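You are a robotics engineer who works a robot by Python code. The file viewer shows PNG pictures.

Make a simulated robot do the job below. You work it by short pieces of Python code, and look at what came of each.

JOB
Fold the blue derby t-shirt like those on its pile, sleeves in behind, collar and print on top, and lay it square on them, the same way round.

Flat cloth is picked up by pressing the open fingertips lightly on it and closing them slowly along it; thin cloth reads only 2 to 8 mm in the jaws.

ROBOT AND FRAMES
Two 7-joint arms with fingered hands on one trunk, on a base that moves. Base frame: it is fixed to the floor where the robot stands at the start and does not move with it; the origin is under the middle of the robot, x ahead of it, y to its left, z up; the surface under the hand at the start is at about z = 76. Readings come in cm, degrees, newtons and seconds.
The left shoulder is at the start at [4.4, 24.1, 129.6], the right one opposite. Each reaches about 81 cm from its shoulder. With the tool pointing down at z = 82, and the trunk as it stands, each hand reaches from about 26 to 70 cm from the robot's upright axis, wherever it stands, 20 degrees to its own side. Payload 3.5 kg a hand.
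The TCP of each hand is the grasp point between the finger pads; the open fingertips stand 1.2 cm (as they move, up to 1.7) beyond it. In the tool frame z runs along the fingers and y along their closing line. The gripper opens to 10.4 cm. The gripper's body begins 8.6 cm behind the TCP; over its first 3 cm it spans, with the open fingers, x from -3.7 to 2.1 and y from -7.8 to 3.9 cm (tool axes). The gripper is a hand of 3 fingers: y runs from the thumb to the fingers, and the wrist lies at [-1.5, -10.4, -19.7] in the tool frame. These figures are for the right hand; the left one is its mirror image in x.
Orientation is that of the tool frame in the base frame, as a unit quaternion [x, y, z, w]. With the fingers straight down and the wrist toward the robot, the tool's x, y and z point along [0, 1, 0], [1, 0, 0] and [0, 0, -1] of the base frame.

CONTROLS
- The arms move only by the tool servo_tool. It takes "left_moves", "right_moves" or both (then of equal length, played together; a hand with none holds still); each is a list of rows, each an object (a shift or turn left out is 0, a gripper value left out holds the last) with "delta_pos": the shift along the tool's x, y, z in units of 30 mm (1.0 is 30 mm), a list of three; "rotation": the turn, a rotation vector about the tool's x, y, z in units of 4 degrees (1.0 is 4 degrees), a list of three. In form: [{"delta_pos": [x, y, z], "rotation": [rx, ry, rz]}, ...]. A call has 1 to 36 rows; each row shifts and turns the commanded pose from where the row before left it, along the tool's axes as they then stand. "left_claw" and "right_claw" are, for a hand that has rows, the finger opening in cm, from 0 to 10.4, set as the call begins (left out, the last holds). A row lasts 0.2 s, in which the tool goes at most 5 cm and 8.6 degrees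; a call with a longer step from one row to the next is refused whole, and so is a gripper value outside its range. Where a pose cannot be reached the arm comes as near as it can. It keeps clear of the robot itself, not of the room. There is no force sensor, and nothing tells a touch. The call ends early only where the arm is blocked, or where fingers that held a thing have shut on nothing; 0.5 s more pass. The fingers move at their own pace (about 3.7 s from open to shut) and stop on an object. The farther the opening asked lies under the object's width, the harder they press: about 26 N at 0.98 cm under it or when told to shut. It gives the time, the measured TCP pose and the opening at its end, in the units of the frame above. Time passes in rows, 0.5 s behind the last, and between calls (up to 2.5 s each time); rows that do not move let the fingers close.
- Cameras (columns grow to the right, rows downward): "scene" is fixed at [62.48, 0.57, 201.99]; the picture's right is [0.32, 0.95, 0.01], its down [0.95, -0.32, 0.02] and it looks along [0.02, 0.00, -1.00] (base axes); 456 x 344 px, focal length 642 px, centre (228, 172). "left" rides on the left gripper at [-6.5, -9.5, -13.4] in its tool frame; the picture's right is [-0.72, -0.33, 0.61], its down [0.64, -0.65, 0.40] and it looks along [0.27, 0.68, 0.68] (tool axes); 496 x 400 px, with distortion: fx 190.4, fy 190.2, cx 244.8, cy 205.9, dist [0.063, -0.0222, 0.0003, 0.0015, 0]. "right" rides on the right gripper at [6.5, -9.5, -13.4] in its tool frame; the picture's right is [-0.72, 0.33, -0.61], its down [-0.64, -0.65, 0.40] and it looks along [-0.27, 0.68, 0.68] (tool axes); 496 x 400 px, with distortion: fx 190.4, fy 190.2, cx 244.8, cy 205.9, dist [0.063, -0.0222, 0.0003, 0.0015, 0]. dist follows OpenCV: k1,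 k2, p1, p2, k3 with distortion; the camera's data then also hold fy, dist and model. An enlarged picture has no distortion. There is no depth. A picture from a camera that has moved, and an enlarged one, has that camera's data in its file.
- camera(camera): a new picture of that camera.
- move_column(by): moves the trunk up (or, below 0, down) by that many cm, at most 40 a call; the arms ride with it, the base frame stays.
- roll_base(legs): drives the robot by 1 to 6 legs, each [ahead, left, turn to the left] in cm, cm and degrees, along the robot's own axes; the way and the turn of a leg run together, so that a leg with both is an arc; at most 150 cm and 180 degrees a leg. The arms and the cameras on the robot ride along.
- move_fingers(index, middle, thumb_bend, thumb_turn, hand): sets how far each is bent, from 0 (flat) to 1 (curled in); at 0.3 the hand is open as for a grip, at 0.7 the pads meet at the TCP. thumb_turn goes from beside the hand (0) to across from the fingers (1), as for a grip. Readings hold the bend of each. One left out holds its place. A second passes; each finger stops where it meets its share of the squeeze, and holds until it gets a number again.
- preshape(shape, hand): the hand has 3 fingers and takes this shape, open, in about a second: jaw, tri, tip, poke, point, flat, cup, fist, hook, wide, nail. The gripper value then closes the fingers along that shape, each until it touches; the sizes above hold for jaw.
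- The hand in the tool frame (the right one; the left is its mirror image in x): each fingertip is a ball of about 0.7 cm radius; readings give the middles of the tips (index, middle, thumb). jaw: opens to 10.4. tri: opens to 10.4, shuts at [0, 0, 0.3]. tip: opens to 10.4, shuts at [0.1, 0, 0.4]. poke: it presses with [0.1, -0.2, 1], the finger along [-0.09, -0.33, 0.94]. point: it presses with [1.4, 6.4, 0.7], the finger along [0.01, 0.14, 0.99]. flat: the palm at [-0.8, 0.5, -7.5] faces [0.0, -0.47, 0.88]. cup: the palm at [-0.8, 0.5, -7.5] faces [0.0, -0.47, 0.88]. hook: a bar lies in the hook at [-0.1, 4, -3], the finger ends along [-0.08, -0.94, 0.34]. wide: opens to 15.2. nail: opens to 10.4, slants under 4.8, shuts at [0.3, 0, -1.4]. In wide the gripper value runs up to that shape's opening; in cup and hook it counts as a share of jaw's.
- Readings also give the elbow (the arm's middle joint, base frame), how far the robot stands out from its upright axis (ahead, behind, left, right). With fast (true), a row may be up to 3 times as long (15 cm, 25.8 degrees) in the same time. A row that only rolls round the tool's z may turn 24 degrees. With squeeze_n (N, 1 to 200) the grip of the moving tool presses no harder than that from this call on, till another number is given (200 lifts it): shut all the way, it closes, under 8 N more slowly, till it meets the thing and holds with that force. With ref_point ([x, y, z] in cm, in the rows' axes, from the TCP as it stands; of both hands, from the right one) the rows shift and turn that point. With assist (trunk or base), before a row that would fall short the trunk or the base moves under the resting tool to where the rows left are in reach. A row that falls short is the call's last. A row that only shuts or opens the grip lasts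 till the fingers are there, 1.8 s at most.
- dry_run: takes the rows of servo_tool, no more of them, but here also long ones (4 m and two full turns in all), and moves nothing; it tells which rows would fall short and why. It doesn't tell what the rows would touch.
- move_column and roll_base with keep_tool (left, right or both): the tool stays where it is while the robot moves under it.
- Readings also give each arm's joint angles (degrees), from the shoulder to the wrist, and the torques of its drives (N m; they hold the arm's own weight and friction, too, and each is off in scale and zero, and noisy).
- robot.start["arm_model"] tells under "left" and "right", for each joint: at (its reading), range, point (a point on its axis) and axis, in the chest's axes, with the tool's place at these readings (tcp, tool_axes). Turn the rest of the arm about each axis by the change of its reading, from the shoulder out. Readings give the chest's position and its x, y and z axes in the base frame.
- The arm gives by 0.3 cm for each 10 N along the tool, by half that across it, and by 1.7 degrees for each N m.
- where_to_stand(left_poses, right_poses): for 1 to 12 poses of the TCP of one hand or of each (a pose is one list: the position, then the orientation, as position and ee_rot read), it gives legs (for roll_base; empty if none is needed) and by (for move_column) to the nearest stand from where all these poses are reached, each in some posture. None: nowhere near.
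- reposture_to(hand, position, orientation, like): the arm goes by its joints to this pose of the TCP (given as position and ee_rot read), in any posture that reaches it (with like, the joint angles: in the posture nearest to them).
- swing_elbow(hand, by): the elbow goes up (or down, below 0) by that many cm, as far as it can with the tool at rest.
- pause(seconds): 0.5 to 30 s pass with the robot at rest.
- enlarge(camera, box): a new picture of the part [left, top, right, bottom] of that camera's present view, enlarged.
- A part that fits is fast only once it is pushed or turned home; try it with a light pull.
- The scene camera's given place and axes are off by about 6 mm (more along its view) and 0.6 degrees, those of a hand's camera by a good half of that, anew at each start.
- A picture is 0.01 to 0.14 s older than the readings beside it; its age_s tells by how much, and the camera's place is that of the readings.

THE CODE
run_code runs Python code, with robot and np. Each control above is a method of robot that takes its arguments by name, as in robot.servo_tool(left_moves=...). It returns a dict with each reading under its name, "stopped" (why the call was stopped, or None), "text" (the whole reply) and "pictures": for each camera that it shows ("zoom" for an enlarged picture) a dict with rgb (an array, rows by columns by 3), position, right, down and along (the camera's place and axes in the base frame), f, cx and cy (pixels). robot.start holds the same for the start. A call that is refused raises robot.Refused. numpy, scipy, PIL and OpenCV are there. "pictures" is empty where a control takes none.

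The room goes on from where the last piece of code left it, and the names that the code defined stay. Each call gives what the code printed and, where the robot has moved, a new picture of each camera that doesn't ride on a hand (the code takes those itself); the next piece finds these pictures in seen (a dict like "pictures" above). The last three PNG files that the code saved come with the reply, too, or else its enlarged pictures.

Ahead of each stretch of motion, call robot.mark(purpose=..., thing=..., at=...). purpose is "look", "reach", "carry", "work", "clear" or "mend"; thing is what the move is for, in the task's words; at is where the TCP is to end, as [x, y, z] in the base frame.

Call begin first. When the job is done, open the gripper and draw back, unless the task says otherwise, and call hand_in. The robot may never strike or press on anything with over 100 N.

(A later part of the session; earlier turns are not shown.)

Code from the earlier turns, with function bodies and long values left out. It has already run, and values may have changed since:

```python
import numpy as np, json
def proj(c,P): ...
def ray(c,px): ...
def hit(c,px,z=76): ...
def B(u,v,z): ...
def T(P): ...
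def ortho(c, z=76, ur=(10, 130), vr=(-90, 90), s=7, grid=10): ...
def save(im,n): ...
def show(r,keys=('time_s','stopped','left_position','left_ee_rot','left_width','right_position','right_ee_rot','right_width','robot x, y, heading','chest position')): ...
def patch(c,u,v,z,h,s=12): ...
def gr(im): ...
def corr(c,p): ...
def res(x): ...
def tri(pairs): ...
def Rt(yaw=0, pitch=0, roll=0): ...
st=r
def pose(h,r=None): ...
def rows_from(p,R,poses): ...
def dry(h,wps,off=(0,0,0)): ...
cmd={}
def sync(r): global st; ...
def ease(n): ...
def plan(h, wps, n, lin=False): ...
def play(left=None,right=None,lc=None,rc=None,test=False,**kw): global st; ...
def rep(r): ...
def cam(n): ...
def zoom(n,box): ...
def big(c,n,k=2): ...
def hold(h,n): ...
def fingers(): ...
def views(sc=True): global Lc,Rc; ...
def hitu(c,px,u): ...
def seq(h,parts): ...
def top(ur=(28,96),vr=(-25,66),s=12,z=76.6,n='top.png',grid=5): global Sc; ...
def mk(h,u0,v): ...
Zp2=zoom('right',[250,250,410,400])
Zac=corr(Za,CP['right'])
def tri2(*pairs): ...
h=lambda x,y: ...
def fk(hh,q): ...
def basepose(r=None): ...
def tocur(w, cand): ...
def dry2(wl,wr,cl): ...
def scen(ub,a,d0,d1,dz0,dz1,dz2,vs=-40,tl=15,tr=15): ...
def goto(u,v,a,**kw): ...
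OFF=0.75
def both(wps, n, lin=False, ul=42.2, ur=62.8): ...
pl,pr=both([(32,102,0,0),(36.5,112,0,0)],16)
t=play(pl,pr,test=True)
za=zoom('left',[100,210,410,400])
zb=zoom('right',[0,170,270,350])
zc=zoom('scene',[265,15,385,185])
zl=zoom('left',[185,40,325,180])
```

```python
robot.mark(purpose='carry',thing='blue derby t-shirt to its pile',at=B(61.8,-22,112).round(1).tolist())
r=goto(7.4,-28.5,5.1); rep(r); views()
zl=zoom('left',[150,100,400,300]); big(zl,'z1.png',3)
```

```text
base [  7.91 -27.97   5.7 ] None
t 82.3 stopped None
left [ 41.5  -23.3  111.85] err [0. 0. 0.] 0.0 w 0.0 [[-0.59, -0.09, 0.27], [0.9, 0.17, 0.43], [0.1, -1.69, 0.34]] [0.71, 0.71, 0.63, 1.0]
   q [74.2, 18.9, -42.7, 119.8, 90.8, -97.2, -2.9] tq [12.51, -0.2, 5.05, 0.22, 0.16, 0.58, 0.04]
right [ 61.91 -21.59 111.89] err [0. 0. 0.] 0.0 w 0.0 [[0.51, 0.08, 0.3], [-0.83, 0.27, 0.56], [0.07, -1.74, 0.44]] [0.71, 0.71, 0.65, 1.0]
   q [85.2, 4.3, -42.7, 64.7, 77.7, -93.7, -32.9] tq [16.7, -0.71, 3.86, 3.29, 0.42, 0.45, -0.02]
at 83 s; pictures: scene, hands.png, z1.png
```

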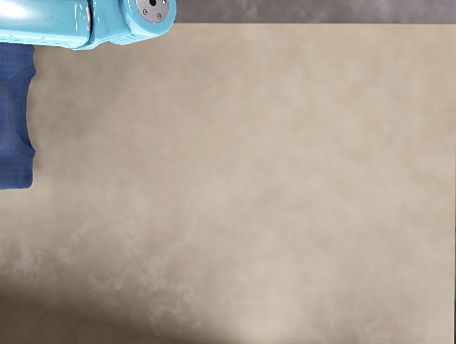

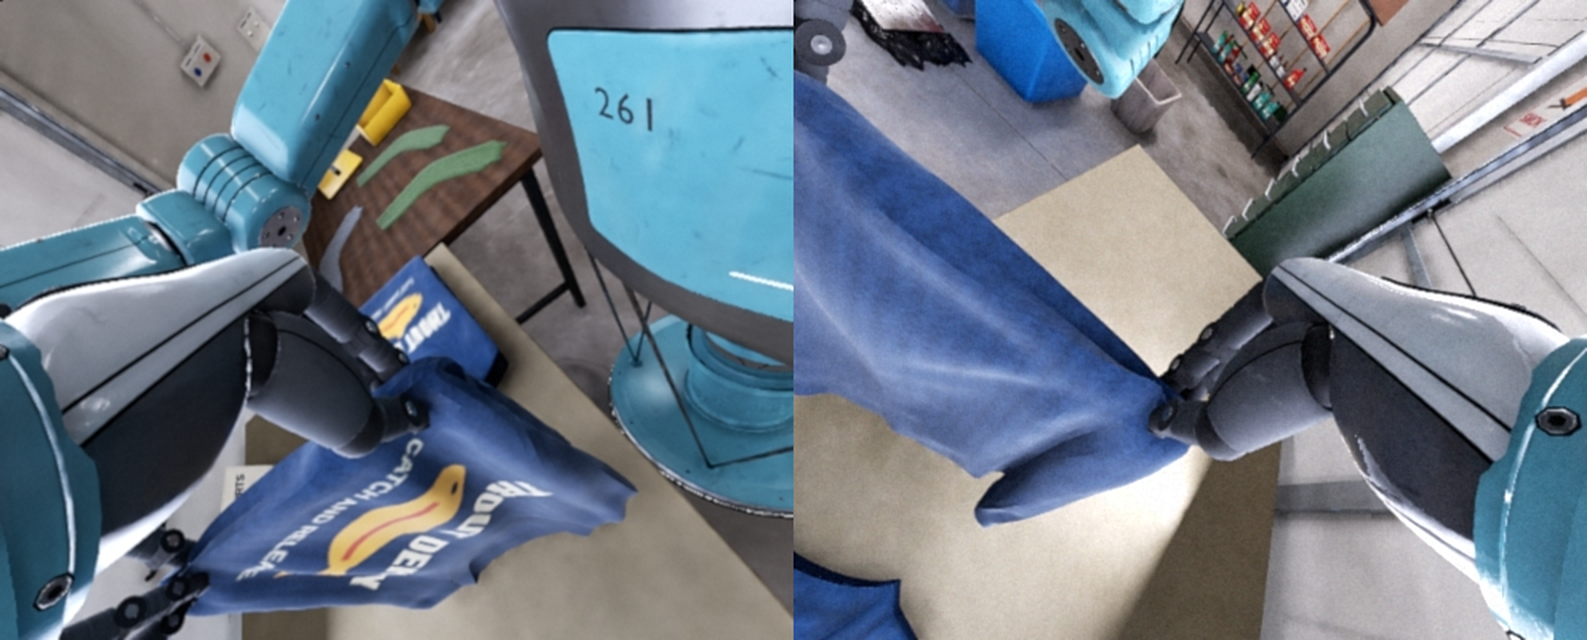

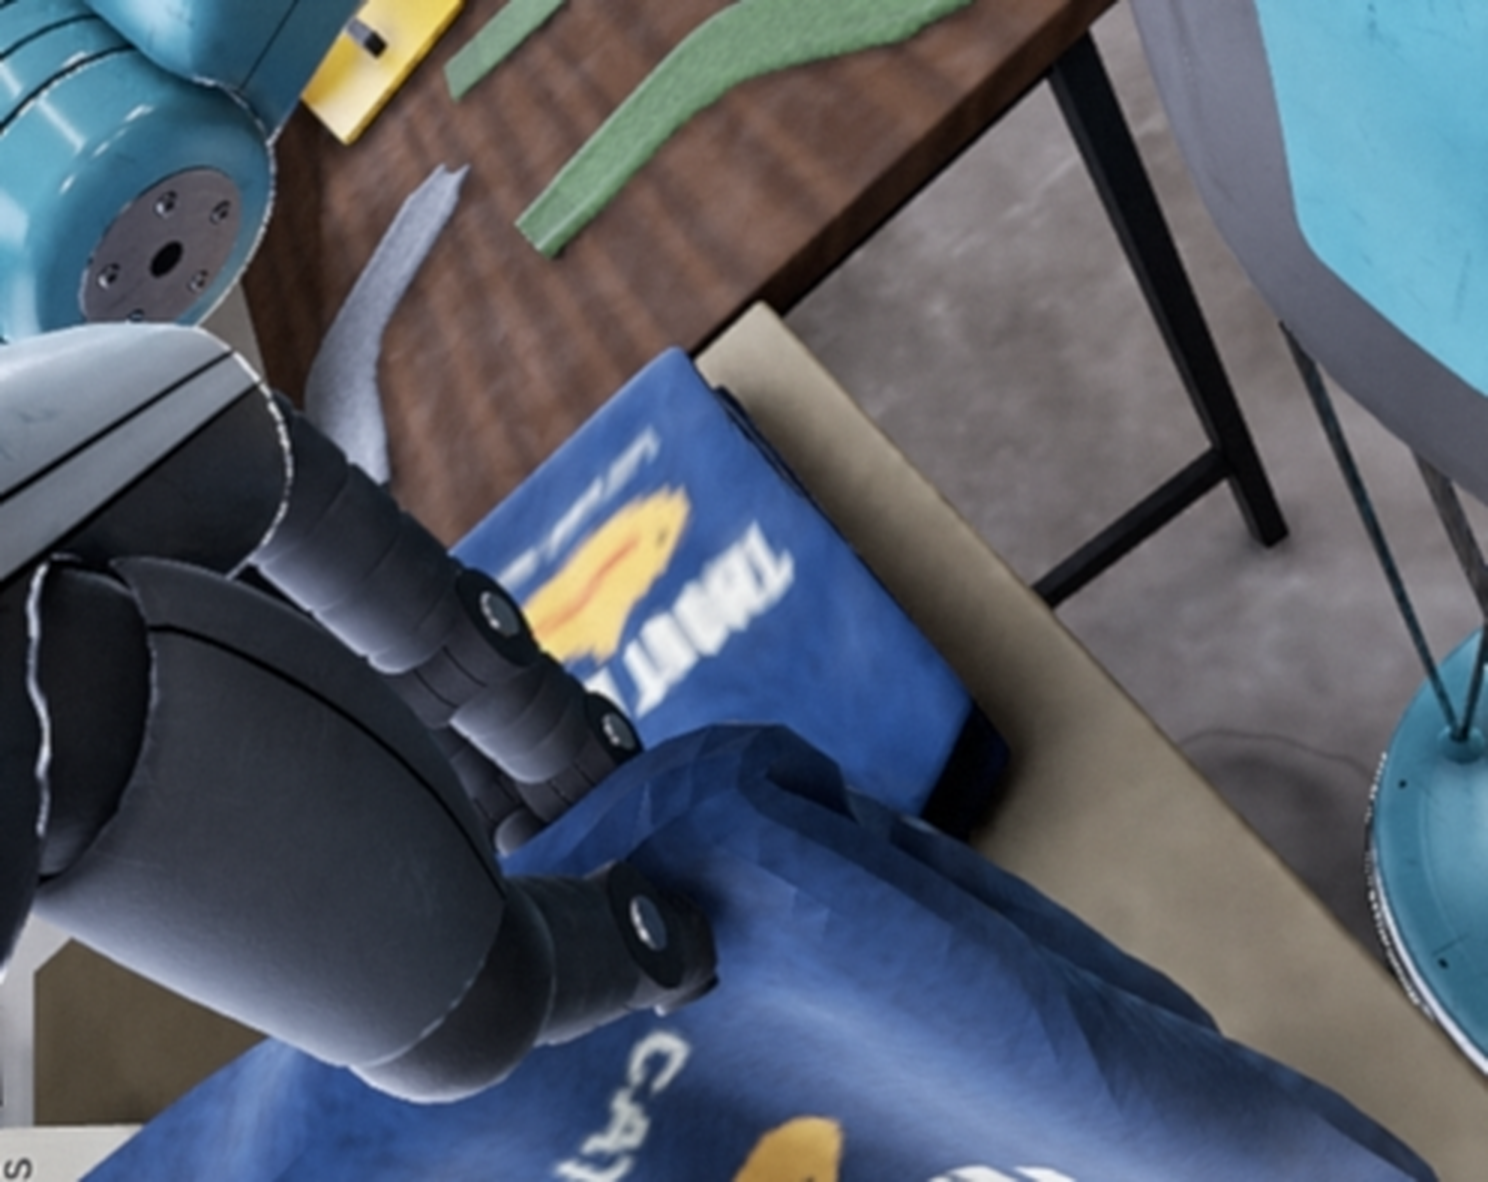

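```python
za=zoom('left',[250,290,410,400]); zs=zoom('scene',[0,35,120,200]); zr=zoom('right',[0,270,180,400])
big(za,'z1.png'); big(zs,'z2.png'); big(zr,'z3.png')
for z in (80.5,81,81.5): print(z,'pile fold near corner',T(hit(zl,np.array((680,347))/3,z)).round(1),'near sh',T(hit(zl,np.array((972,700))/3,z)).round(1),'fold mid',T(hit(zl,np.array((455,548))/3,z)).round(1),'T',T(hit(zl,np.array((793,568))/3,z)).round(1),'eye',T(hit(zl,np.array((665,538))/3,z)).round(1))
print('bottom near sh',T(hit(zl,np.array((1010,750))/3,76.5)).round(1),'corner',T(hit(zl,np.array((762,300))/3,76)).round(1),'leg',T(hit(zl,np.array((1268,547))/3,0)).round(1))
print('eye',tri2((zl,np.array((665,538))/3),(Zp2,h(616,678))))
print('near sh',tri2((zl,np.array((972,700))/3),(Zp2,h(308,722))))
for z in (70,72,74): print('brown corner',T(hit(Lc,(535/1.6,133/1.6),z)).round(1))
```

```text
80.5 pile fold near corner [ 38.5 -70.2  80.5] near sh [ 38.  -39.4  80.5] fold mid [ 57.9 -70.9  80.5] T [ 40.8 -51.2  80.5] eye [ 45.6 -58.7  80.5]
81 pile fold near corner [ 38.5 -69.5  81. ] near sh [ 38.  -39.1  81. ] fold mid [ 57.6 -70.3  81. ] T [ 40.8 -50.8  81. ] eye [ 45.5 -58.2  81. ]
81.5 pile fold near corner [ 38.5 -68.9  81.5] near sh [ 37.9 -38.8  81.5] fold mid [ 57.4 -69.6  81.5] T [ 40.7 -50.3  81.5] eye [ 45.3 -57.7  81.5]
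bottom near sh [ 38.3 -38.5  76.5] corner [ 33.  -73.6  76. ] leg [  9.5 -78.1   0. ]
eye (array([ 45.2 , -57.5 ,  81.75]), [[0.3, -0.4], [-0.2, -1.1]])
near sh (array([ 37.88, -38.94,  81.27]), [[0.4, -0.5], [-0.0, -1.4]])
brown corner [ -0.2 -87.2  70. ]
brown corner [  1.  -84.5  72. ]
brown corner [  2.3 -81.9  74. ]
at 84 s; pictures: z1.png, z2.png, z3.png
```

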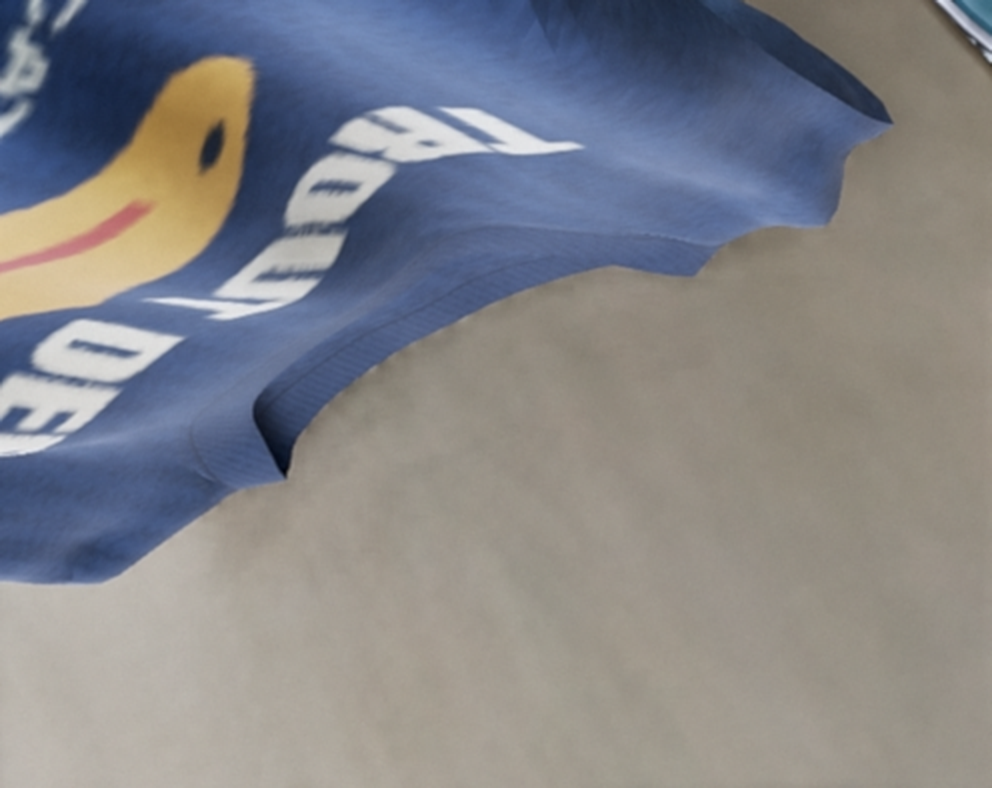

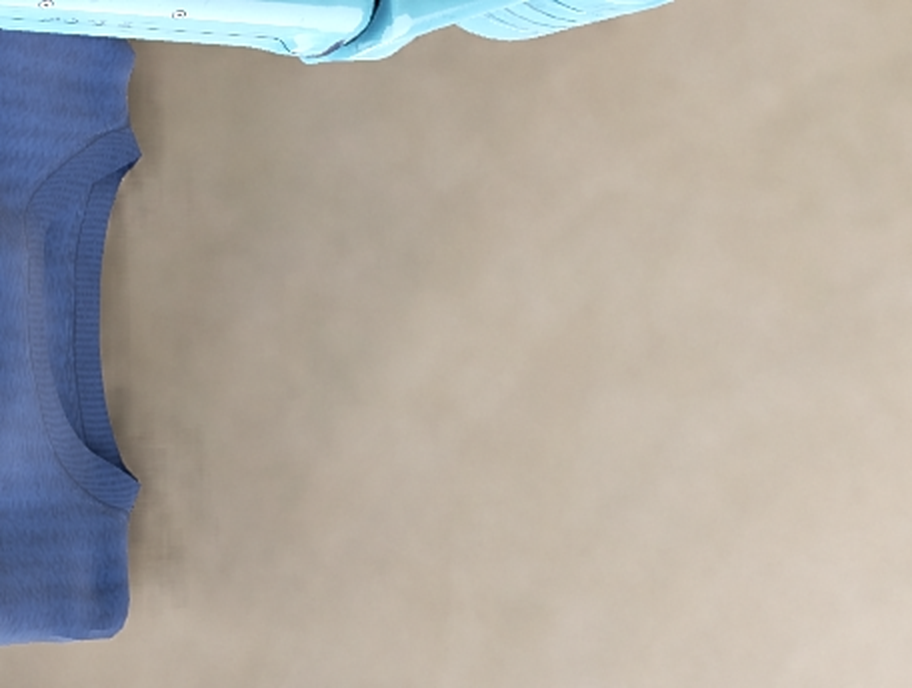

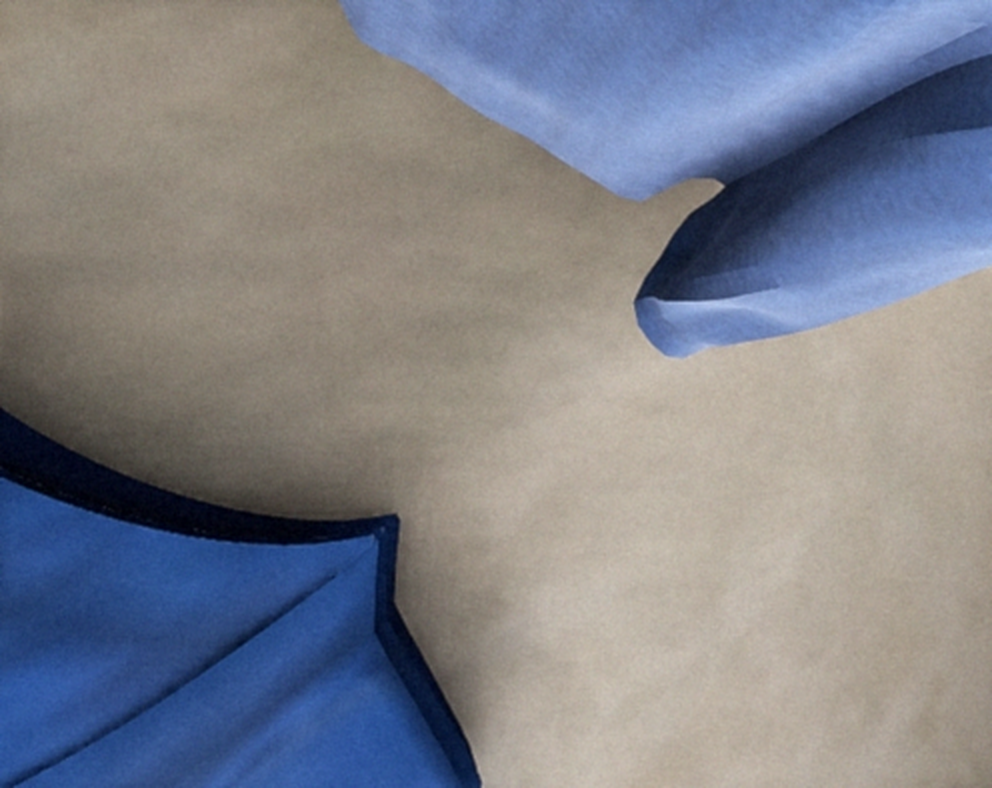

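```python
print('near tip',tri2((za,h(697,275)),(zs,h(142,155))))
print('far tip',tri2((za,h(287,478)),(zs,h(141,484))))
print('far shoulder',tri2((za,h(105,582)),(zs,h(115,636))))
print('pile far tip top',tri2((zr,h(378,532)),(Zac,np.array([166,300.]))))
print('pile far tip bottom',tri2((zr,h(398,515)),(Zac,np.array([111,279.]))))
for z in (81,82,83): print(z,'hem',[T(hit(zr,h(*p),z)).round(1)[:2].tolist() for p in [(680,357),(640,200),(360,42)]])
```

```text
near tip (array([ 43.21, -17.25,  78.86]), [[-0.7, -0.3], [0.2, -0.3]])
far tip (array([ 58.45, -17.63,  78.12]), [[-0.2, -0.2], [0.0, -0.1]])
far shoulder (array([ 65.28, -17.72,  80.4 ]), [[-5.4, -6.3], [4.8, -1.9]])
pile far tip top (array([ 59.1 , -34.91,  79.93]), [[-2.0, 0.3], [-0.1, -2.0]])
pile far tip bottom (array([ 59.55, -34.78,  75.78]), [[-2.2, 0.3], [-0.0, -2.2]])
81 hem [[63.1, -28.6], [58.9, -25.6], [49.4, -25.7]]
82 hem [[62.9, -28.7], [58.9, -25.7], [49.5, -25.9]]
83 hem [[62.7, -28.7], [58.8, -25.9], [49.7, -26.0]]
at 84 s; pictures: none, as the robot has not moved
```

```python
def laypath(v0,z0,vend=-66.8):
    return [(v0,z0,0),(v0-6,z0-3.2,0.15),(v0-12,z0-9,0.4),(v0-18.5,z0-17,0.7),(vend+2.5,85.8,0.95),(vend,84,1)]
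for cand in [(7.6,-46.3,3,0),(7.6,-46.3,5,0)]:
  for tl in (12,8):
    wl=[];wr=[];cl=[]
    for v,z,f in laypath(-40.5,109.7):
        wl.append((41.5,v-OFF,z,-90,-tl*f)); wr.append((62.1,v+OFF,z,90,20*f)); cl.append(cand)
    print(cand,tl,dry2(wl,wr,cl))
```

```text
(7.6, -46.3, 3, 0) 12 every row is in reach
(7.6, -46.3, 3, 0) 8 every row is in reach
(7.6, -46.3, 5, 0) 12 every row is in reach
(7.6, -46.3, 5, 0) 8 every row is in reach
at 84 s; pictures: scene
```

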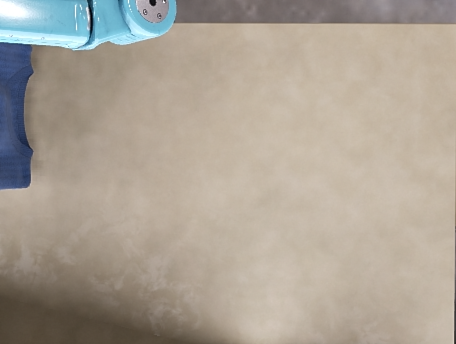

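```python
robot.mark(purpose='carry',thing='blue derby t-shirt onto its pile',at=B(62.1,-66,84).round(1).tolist())
pl,pr=both([(-22.5,109.8,0,0)],4,ul=41.5,ur=62.05)
r=play(pl,pr)
r=goto(7.9,-46.2,5.7); rep(r); views()
za=zoom('left',[100,210,410,400]); big(za,'z1.png',2)
zb=zoom('right',[0,170,270,400]); big(zb,'z2.png',2)
```

```text
t 86.2 stopped None
left [ 41.55 -23.16 109.81] err [0.05 0.09 0.01] 0.1 w 0.0 [[-0.59, -0.09, 0.27], [0.9, 0.17, 0.43], [0.1, -1.69, 0.34]] [0.71, 0.71, 0.63, 1.0]
   q [71.2, 20.2, -43.8, 120.9, 89.0, -95.8, -5.1] tq [11.98, 0.14, 5.21, 0.7, 0.23, 0.58, 0.0]
right [ 62.01 -21.73 109.76] err [-0.04  0.02 -0.04] 0.3 w 0.0 [[0.51, 0.08, 0.3], [-0.91, 0.35, 0.52], [0.07, -1.74, 0.44]] [0.71, 0.71, 0.65, 1.0]
   q [82.4, 5.1, -43.3, 66.5, 76.6, -92.1, -33.1] tq [16.57, -0.74, 3.89, 3.53, 0.41, 0.48, -0.02]
base [  7.68 -46.26   5.3 ] None
t 88.1 stopped None
left [ 41.46 -41.27 109.87] err [0. 0. 0.] 0.0 w 0.0 [[-0.59, -0.09, 0.27], [0.9, 0.17, 0.43], [0.1, -1.69, 0.34]] [0.71, 0.71, 0.63, 1.0]
   q [71.2, 20.2, -43.8, 121.0, 89.0, -95.9, -5.0] tq [12.23, -0.64, 4.84, 0.53, 0.16, 0.57, 0.04]
right [ 61.94 -39.81 109.77] err [0. 0. 0.] 0.0 w 0.0 [[0.51, 0.08, 0.3], [-0.89, 0.22, 0.56], [0.07, -1.74, 0.44]] [0.71, 0.71, 0.65, 1.0]
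   q [82.4, 5.1, -43.3, 66.5, 76.6, -92.1, -33.1] tq [16.38, -0.27, 3.89, 3.63, 0.43, 0.47, -0.02]
at 89 s; pictures: scene, hands.png, z1.png, z2.png
```

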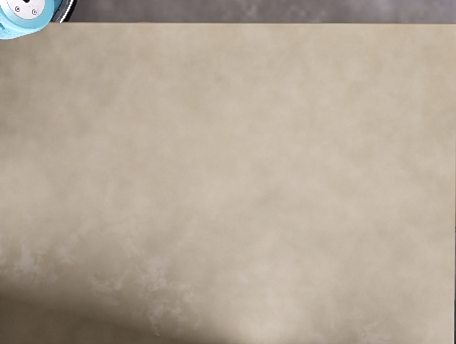

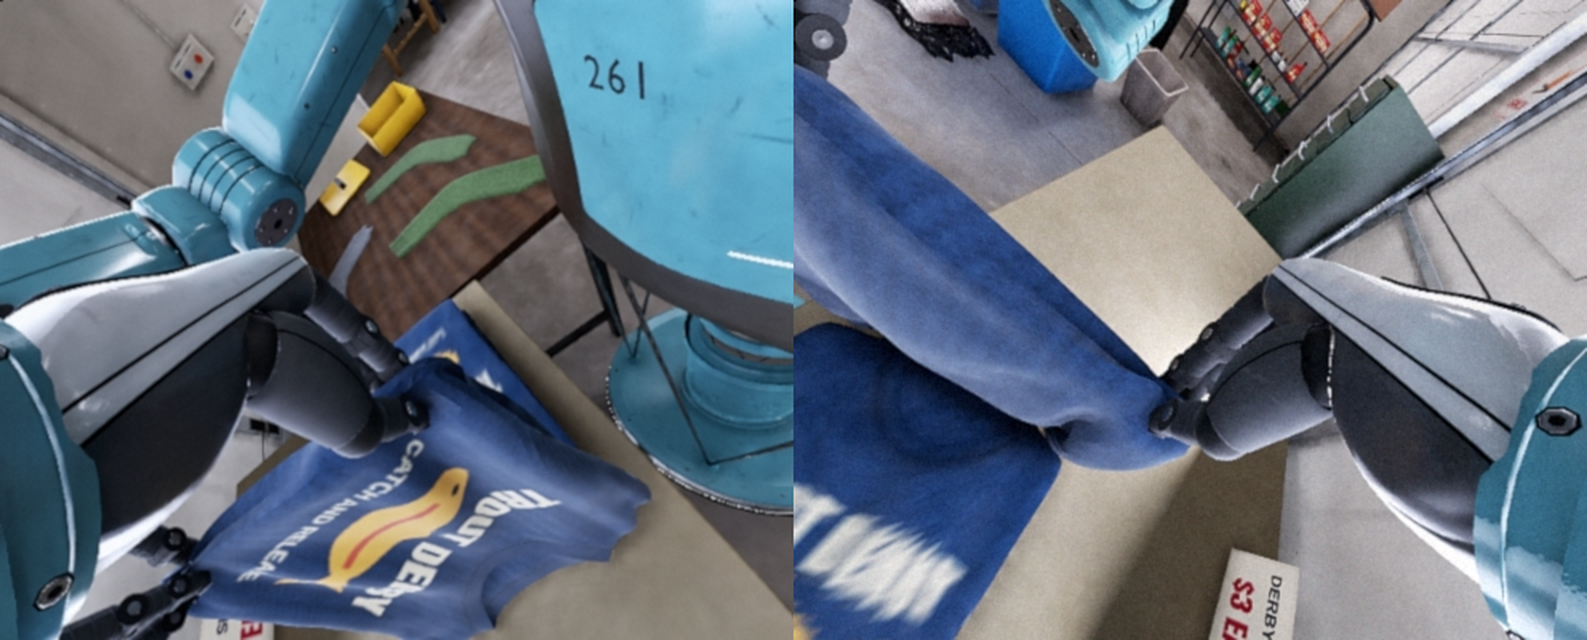

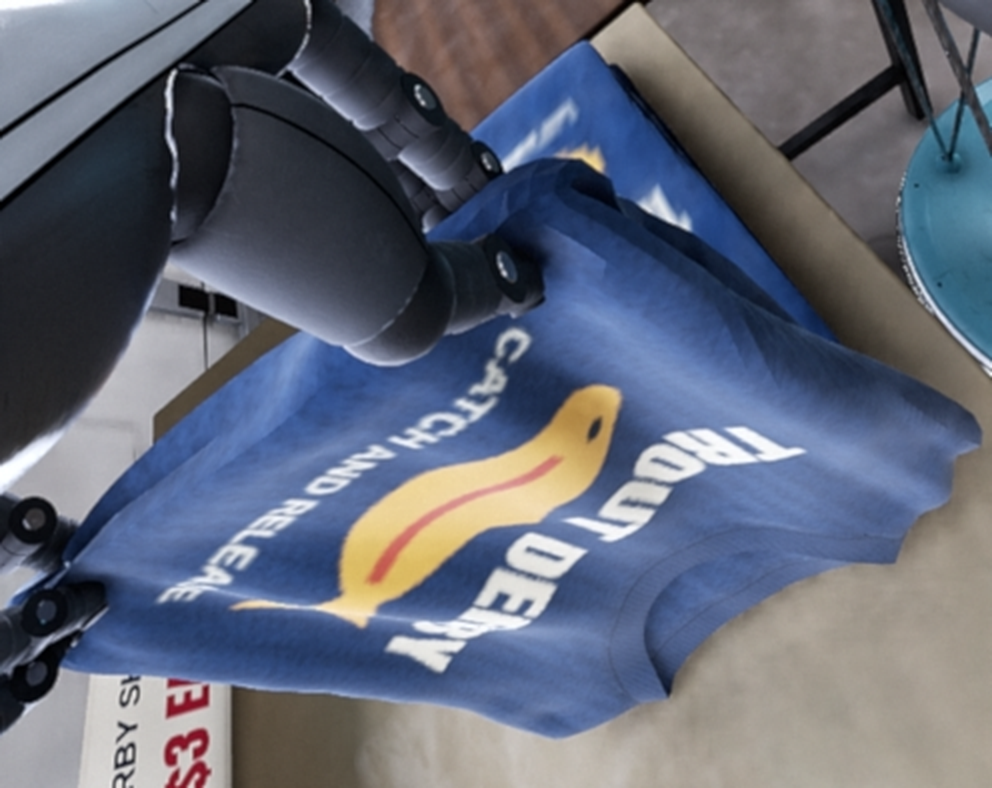

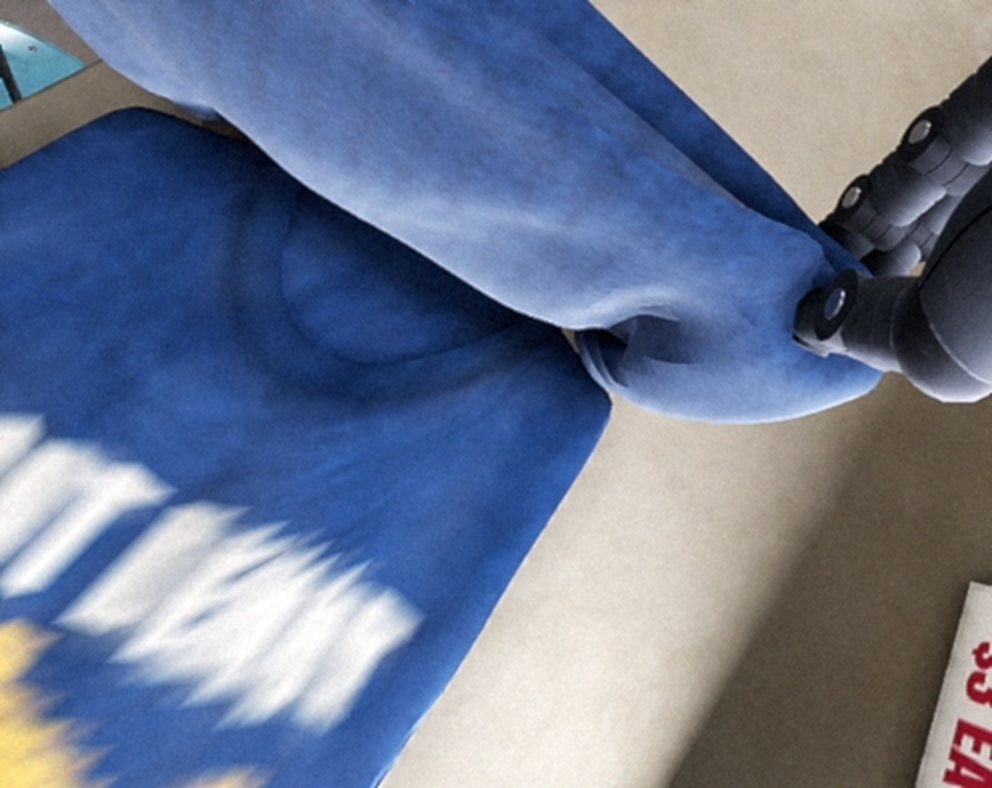

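```python
wp=[(-46.3,106.4,0.15),(-52.3,100.6,0.4),(-58.5,92.8,0.7),(-63,86.6,0.93),(-65.3,84.6,1)]
pl,pr=both([(v,z,12*f,20*f) for v,z,f in wp],26,ul=41.5,ur=62.05)
t=play(pl,pr,test=True)
if 'short' not in t:
    r=play(pl,pr); views()
    save(np.hstack([ortho(Rc,z=83,ur=(30,75),vr=(-78,-25),s=14),ortho(Lc,z=83,ur=(30,75),vr=(-78,-25),s=14)]),'o.png')
    fingers()
```

```text
every row is in reach
left fingertips at the last pose, as now bent (base frame): [[17.6, -75.6, 84.3], [18.9, -76.2, 84.2], [18.8, -74.2, 84.7]]
right fingertips at the last pose, as now bent (base frame): [[37.6, -80.6, 84.4], [39.1, -80.9, 84.3], [37.7, -82.4, 83.7]]
t 94.4 stopped None
left [ 41.49 -66.05  84.67] err [-0.01  0.    0.07] 0.4 w 0.0 [[-0.59, -0.09, 0.27], [0.9, 0.17, 0.43], [0.1, -1.69, 0.34]] [0.71, 0.71, 0.63, 1.0]
   q [67.9, -20.5, -90.3, 66.3, 65.4, -63.1, -9.3] tq [10.94, -5.88, 5.35, 2.45, 0.16, 0.55, 0.05]
right [ 62.09 -64.56  84.66] err [ 0.04 -0.01  0.06] 0.3 w 0.0 [[0.55, 0.29, 0.35], [-0.85, 0.28, 0.5], [-0.02, -1.61, 0.35]] [0.7, 0.7, 0.65, 1.0]
   q [44.3, 31.5, -23.6, 58.7, 95.6, -83.7, -87.3] tq [12.17, 4.57, 3.18, 4.01, 0.64, -0.1, -0.05]
at 96 s; pictures: scene, hands.png, o.png, lr.png
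```

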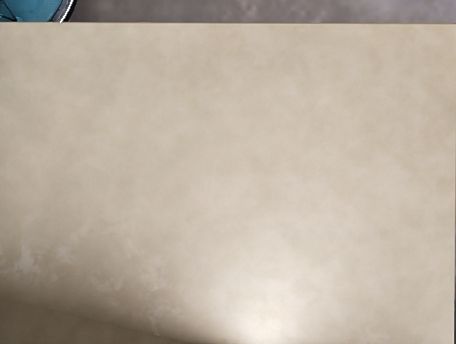

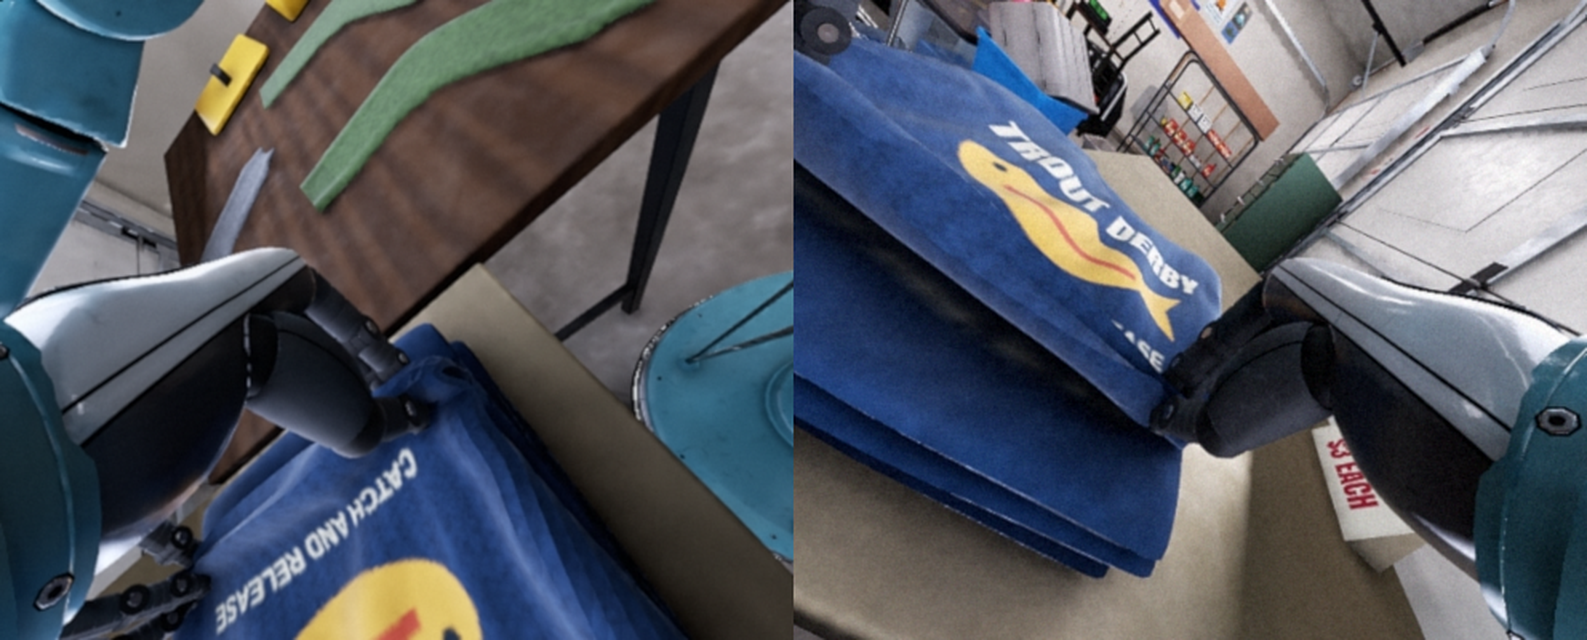

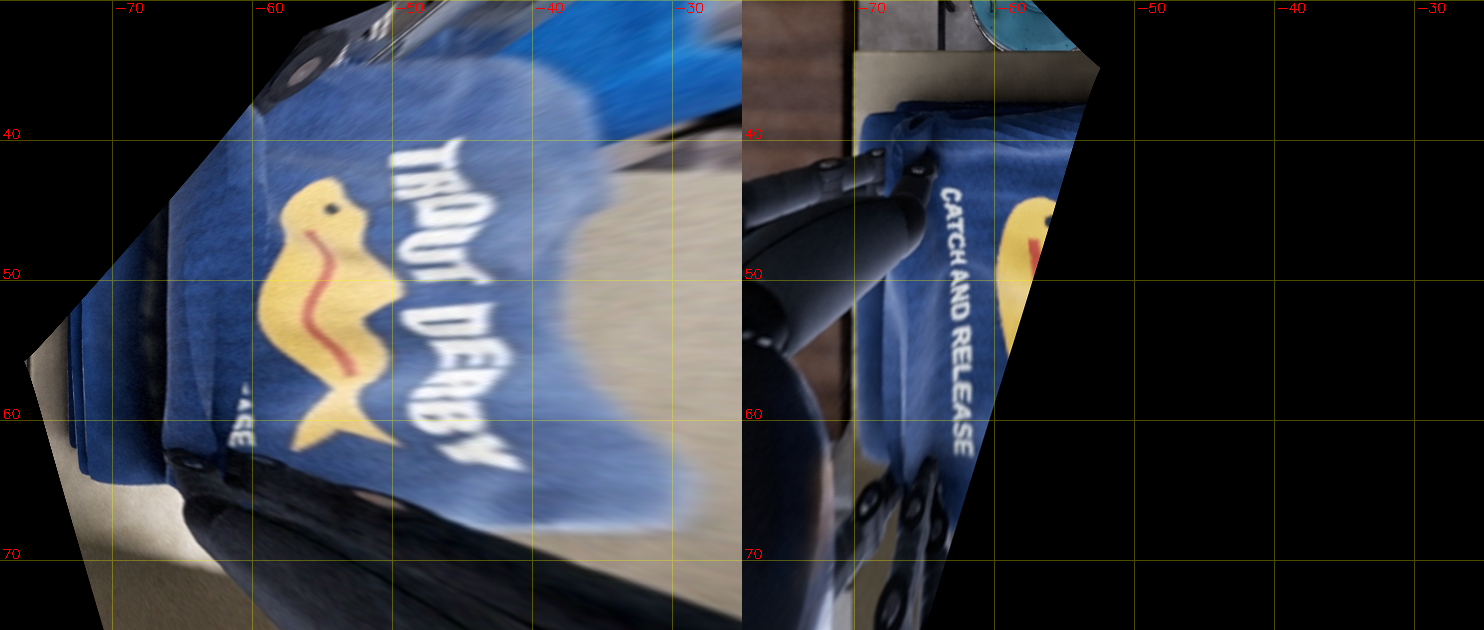

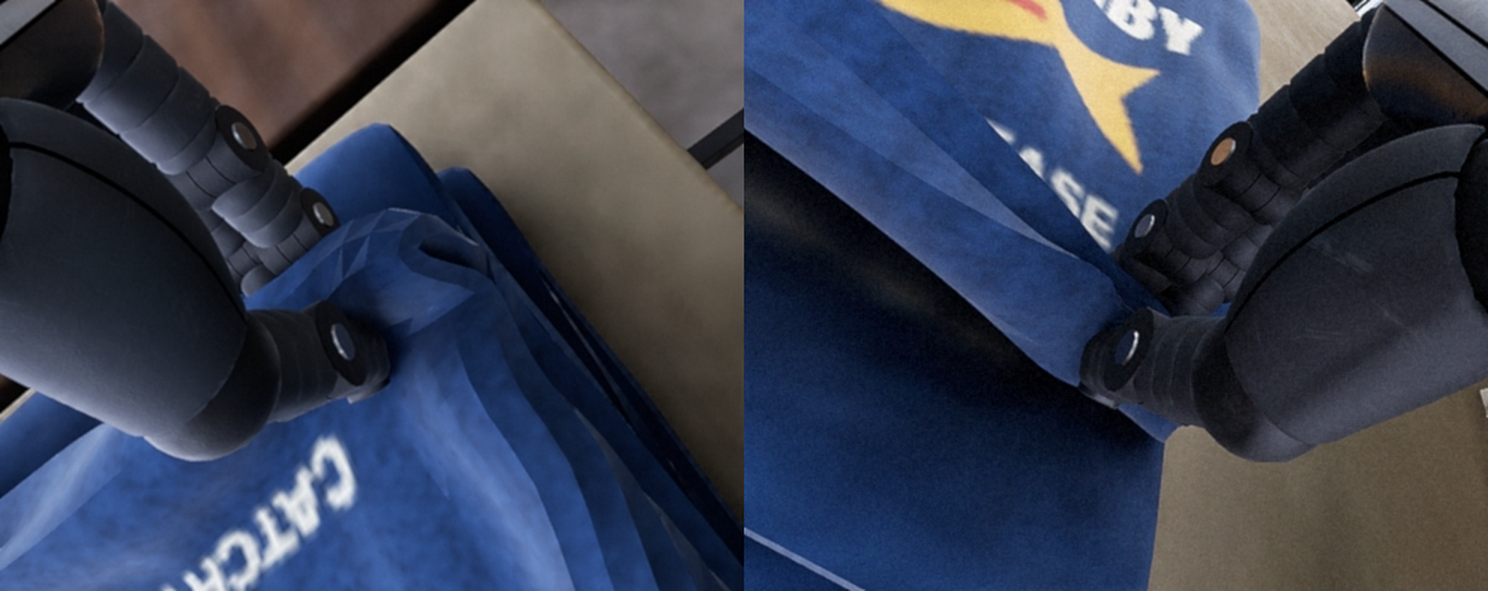

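```python
za=zoom('left',[130,190,380,400]); zb=zoom('right',[40,40,300,260]); big(za,'z1.png'); big(zb,'z2.png')
zc=zoom('right',[0,200,260,400]); big(zc,'z3.png')
```

```text
at 97 s; pictures: z1.png, z2.png, z3.png
```

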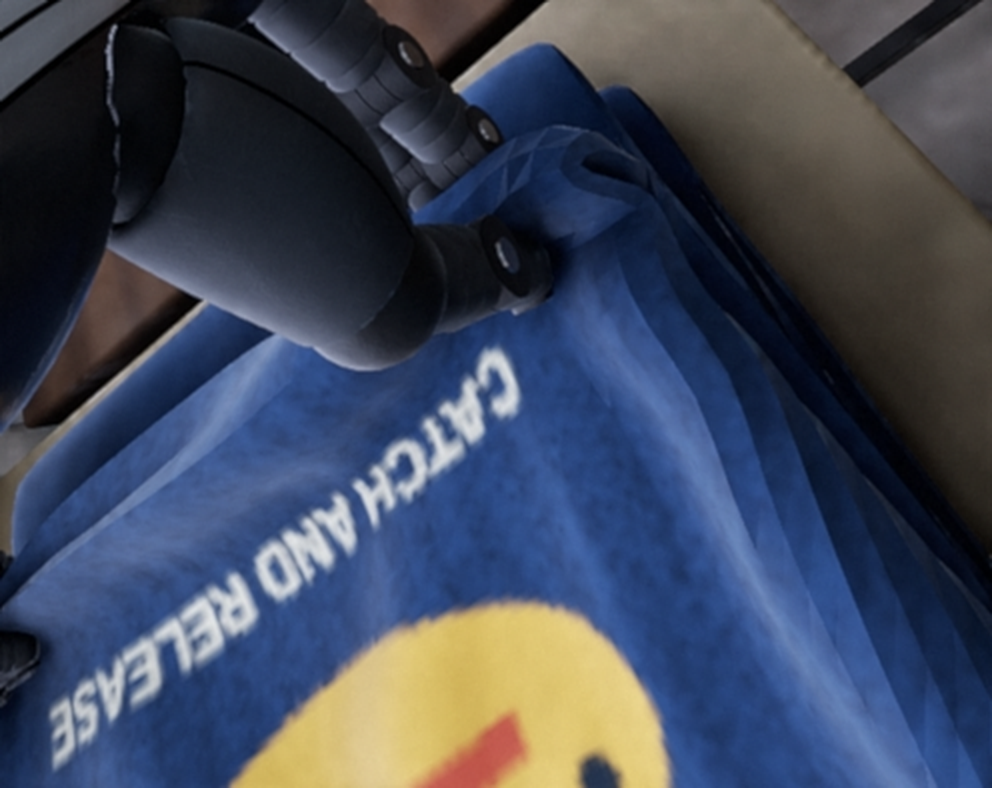

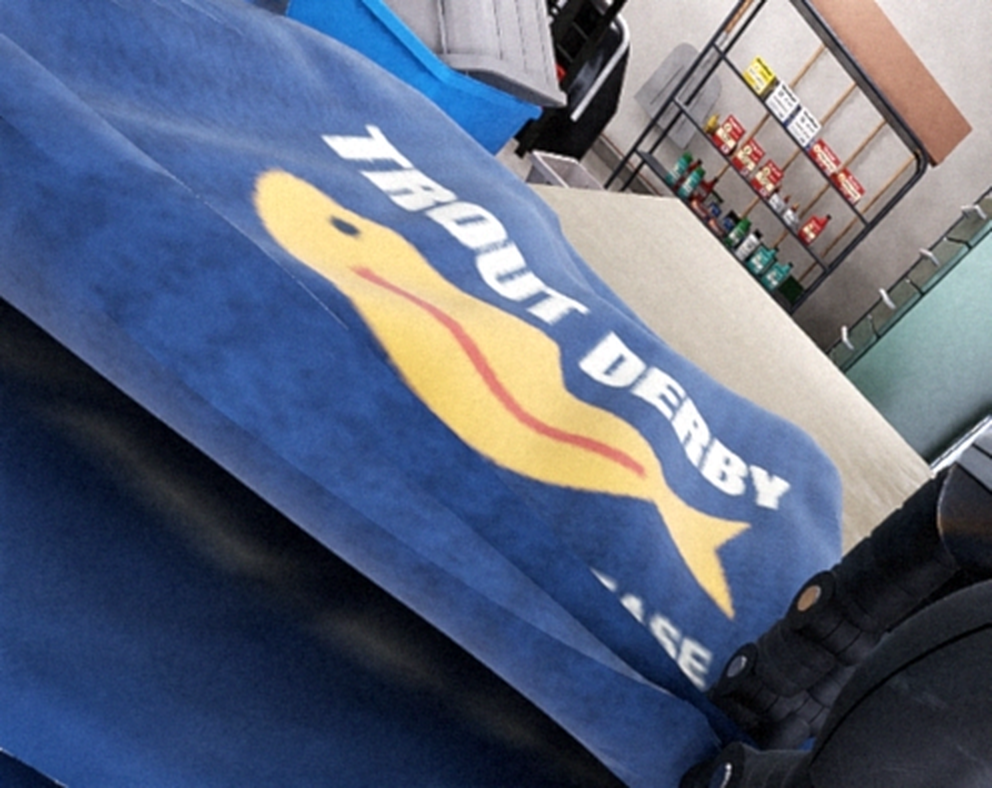

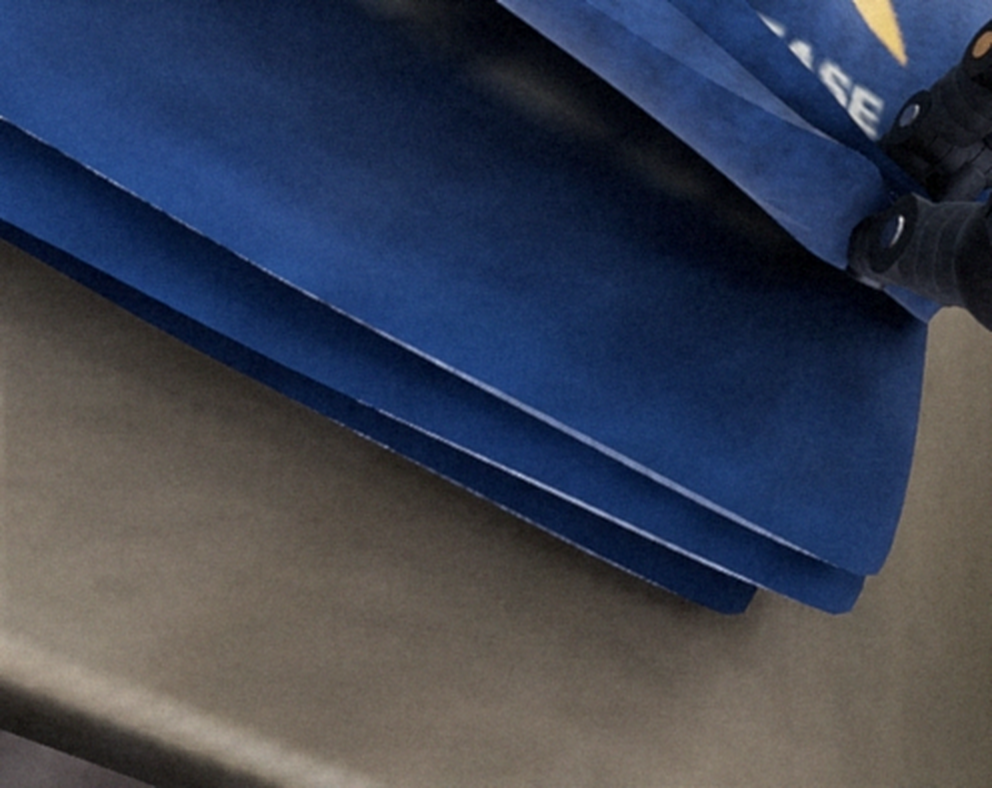

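```python
print('eye',tri2((za,h(600,773)),(zb,h(345,227))))
print('stripe start',tri2((za,h(520,735)),(zb,h(356,270))))
print('E top',tri2((za,h(53,768)),(zb,h(712,657))))
print('Rcam',T(zc['position']).round(1),'Lcam',T(za['position']).round(1))
for z,pts in ((80.4,[(0,116),(470,380),(875,575)]),(78.6,[(0,218),(500,468),(845,612)]),(76.8,[(0,238),(400,455),(740,612)])):
    print(z,[T(hit(zc,h(*p),z)).round(1)[:2].tolist() for p in pts])
print('table edge',T(hit(zc,h(150,715),76)).round(1),T(hit(za,h(500,45),76)).round(1))
print('top far side',T(hit(zc,h(928,350),80.6)).round(1),'top near corner',T(hit(za,h(550,45),80.6)).round(1),'far',T(hit(za,h(20,485),80.6)).round(1),'lower corner',T(hit(za,h(622,87),78.6)).round(1),T(hit(za,h(622,87),76.8)).round(1))
for z in (83,84,85): print(z,'my near edge',T(hit(za,h(690,250),z)).round(1),T(hit(za,h(900,550),z)).round(1),'my crest',T(hit(zc,h(700,155),z)).round(1),'Y',T(hit(zb,h(790,482),z)).round(1),'T',T(hit(zb,h(375,127),z)).round(1))
```

```text
eye (array([ 45.52, -56.05,  83.62]), [[-2.5, 7.7], [-4.7, -0.2]])
stripe start (array([ 46.88, -57.12,  83.42]), [[-1.5, 3.8], [-2.6, -0.0]])
E top (array([ 61.35, -61.35,  83.79]), [[-1.9, 1.8], [-1.7, 0.6]])
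Rcam [ 55.8 -77.9  94. ] Lcam [ 35.1 -59.8  99.5]
80.4 [[49.9, -70.8], [57.2, -70.7], [66.1, -70.1]]
78.6 [[50.5, -71.1], [58.7, -70.8], [66.8, -70.0]]
76.8 [[50.2, -70.5], [57.3, -70.6], [65.3, -70.2]]
table edge [ 56.8 -74.4  76. ] [ 41.  -74.3  76. ]
top far side [ 66.7 -64.4  80.6] top near corner [ 38.6 -70.3  80.6] far [ 66.1 -70.8  80.6] lower corner [ 38.  -68.7  78.6] [ 38.2 -69.5  76.8]
83 my near edge [ 38.3 -62.9  83. ] [ 38.4 -56.9  83. ] my crest [ 58.  -66.2  83. ] Y [ 63.6 -40.2  83. ] T [ 39.9 -45.2  83. ]
84 my near edge [ 38.1 -62.7  84. ] [ 38.2 -57.1  84. ] my crest [ 57.8 -67.2  84. ] Y [ 62.9 -43.6  84. ] T [ 41.4 -48.1  84. ]
85 my near edge [ 37.9 -62.5  85. ] [ 38.  -57.3  85. ] my crest [ 57.6 -68.3  85. ] Y [ 62.2 -47.   85. ] T [ 42.8 -51.1  85. ]
at 97 s; pictures: none, as the robot has not moved
```

```python
def relpath(tl1,tl2):
    a,b=both([(-67.8,84.3,tl1,20)],7,ul=41.7,ur=62.25)
    kl,kr=cmd['left'],cmd['right']; cmd['left'],cmd['right']=a[-1],b[-1]
    c=seq('left',[([(41.7,-69.9,85.5,-90,-tl2)],10,True),([(41.7,-69.9,90,-90,0),(41,-66,96,-90,0)],9,False)])
    d=seq('right',[([(62.25,-68.4,85.3,90,20)],10,True),([(62.25,-68.8,90,90,16),(60,-69,96,90,10)],9,False)])
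    cmd['left'],cmd['right']=kl,kr
    return a,b,c,d
for tl in ((12,8),(8,3),(5,0)):
    a,b,c,d=relpath(*tl); print(tl); play(a+c,b+d,test=True)
```

```text
(12, 8)
left hand would fall short: row 4, 5, 6 (row 4: joint 2 at its end (1 is at the shoulder); short by 0.4 cm and 0.0 degrees; another posture of the arm reaches the last pose; with assist the robot looks for a place from which the rows are in reach)
left fingertips at the last pose, as now bent (base frame): [[17.1, -75.4, 95.7], [18.5, -76.1, 95.6], [18.3, -74.1, 95.7]]
right fingertips at the last pose, as now bent (base frame): [[34.3, -84.1, 95.7], [35.7, -84.5, 95.6], [34.3, -86.0, 95.5]]
(8, 3)
every row is in reach
left fingertips at the last pose, as now bent (base frame): [[17.1, -75.4, 95.7], [18.5, -76.1, 95.6], [18.3, -74.0, 95.7]]
right fingertips at the last pose, as now bent (base frame): [[34.3, -84.1, 95.7], [35.7, -84.5, 95.6], [34.3, -86.0, 95.5]]
(5, 0)
every row is in reach
left fingertips at the last pose, as now bent (base frame): [[17.1, -75.4, 95.7], [18.5, -76.1, 95.6], [18.3, -74.0, 95.7]]
right fingertips at the last pose, as now bent (base frame): [[34.3, -84.1, 95.7], [35.7, -84.5, 95.6], [34.3, -86.0, 95.5]]
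at 97 s; pictures: scene
```

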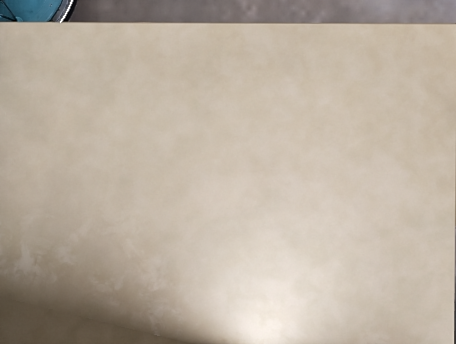

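```python
a,b,c,d=relpath(7,2)
robot.mark(purpose='carry',thing='blue derby t-shirt square on its pile',at=B(62.25,-67.05,84.3).round(1).tolist())
r=play(a,b); views()
za=zoom('left',[130,190,380,400]); zb=zoom('right',[40,40,300,260]); zc=zoom('right',[0,200,260,400]); big(za,'z1.png'); big(zb,'z2.png')
```

```text
t 99.0 stopped None
left [ 41.67 -68.49  84.38] err [-0.03  0.06  0.08] 0.3 w 0.0 [[-0.59, -0.09, 0.27], [0.89, 0.25, 0.51], [0.1, -1.69, 0.34]] [0.71, 0.71, 0.63, 1.0]
   q [65.8, -22.5, -89.3, 62.2, 65.1, -58.4, -12.2] tq [10.06, -5.64, 5.13, 2.68, 0.1, 0.72, 0.01]
right [ 62.24 -66.99  84.39] err [-0.01  0.06  0.09] 0.3 w 0.0 [[0.55, 0.29, 0.35], [-0.85, 0.28, 0.5], [-0.02, -1.61, 0.35]] [0.7, 0.7, 0.65, 1.0]
   q [45.4, 32.6, -22.8, 54.3, 96.3, -86.1, -91.0] tq [12.12, 6.05, 2.73, 3.58, 0.21, -0.13, -0.07]
at 100 s; pictures: scene, hands.png, z1.png, z2.png
```

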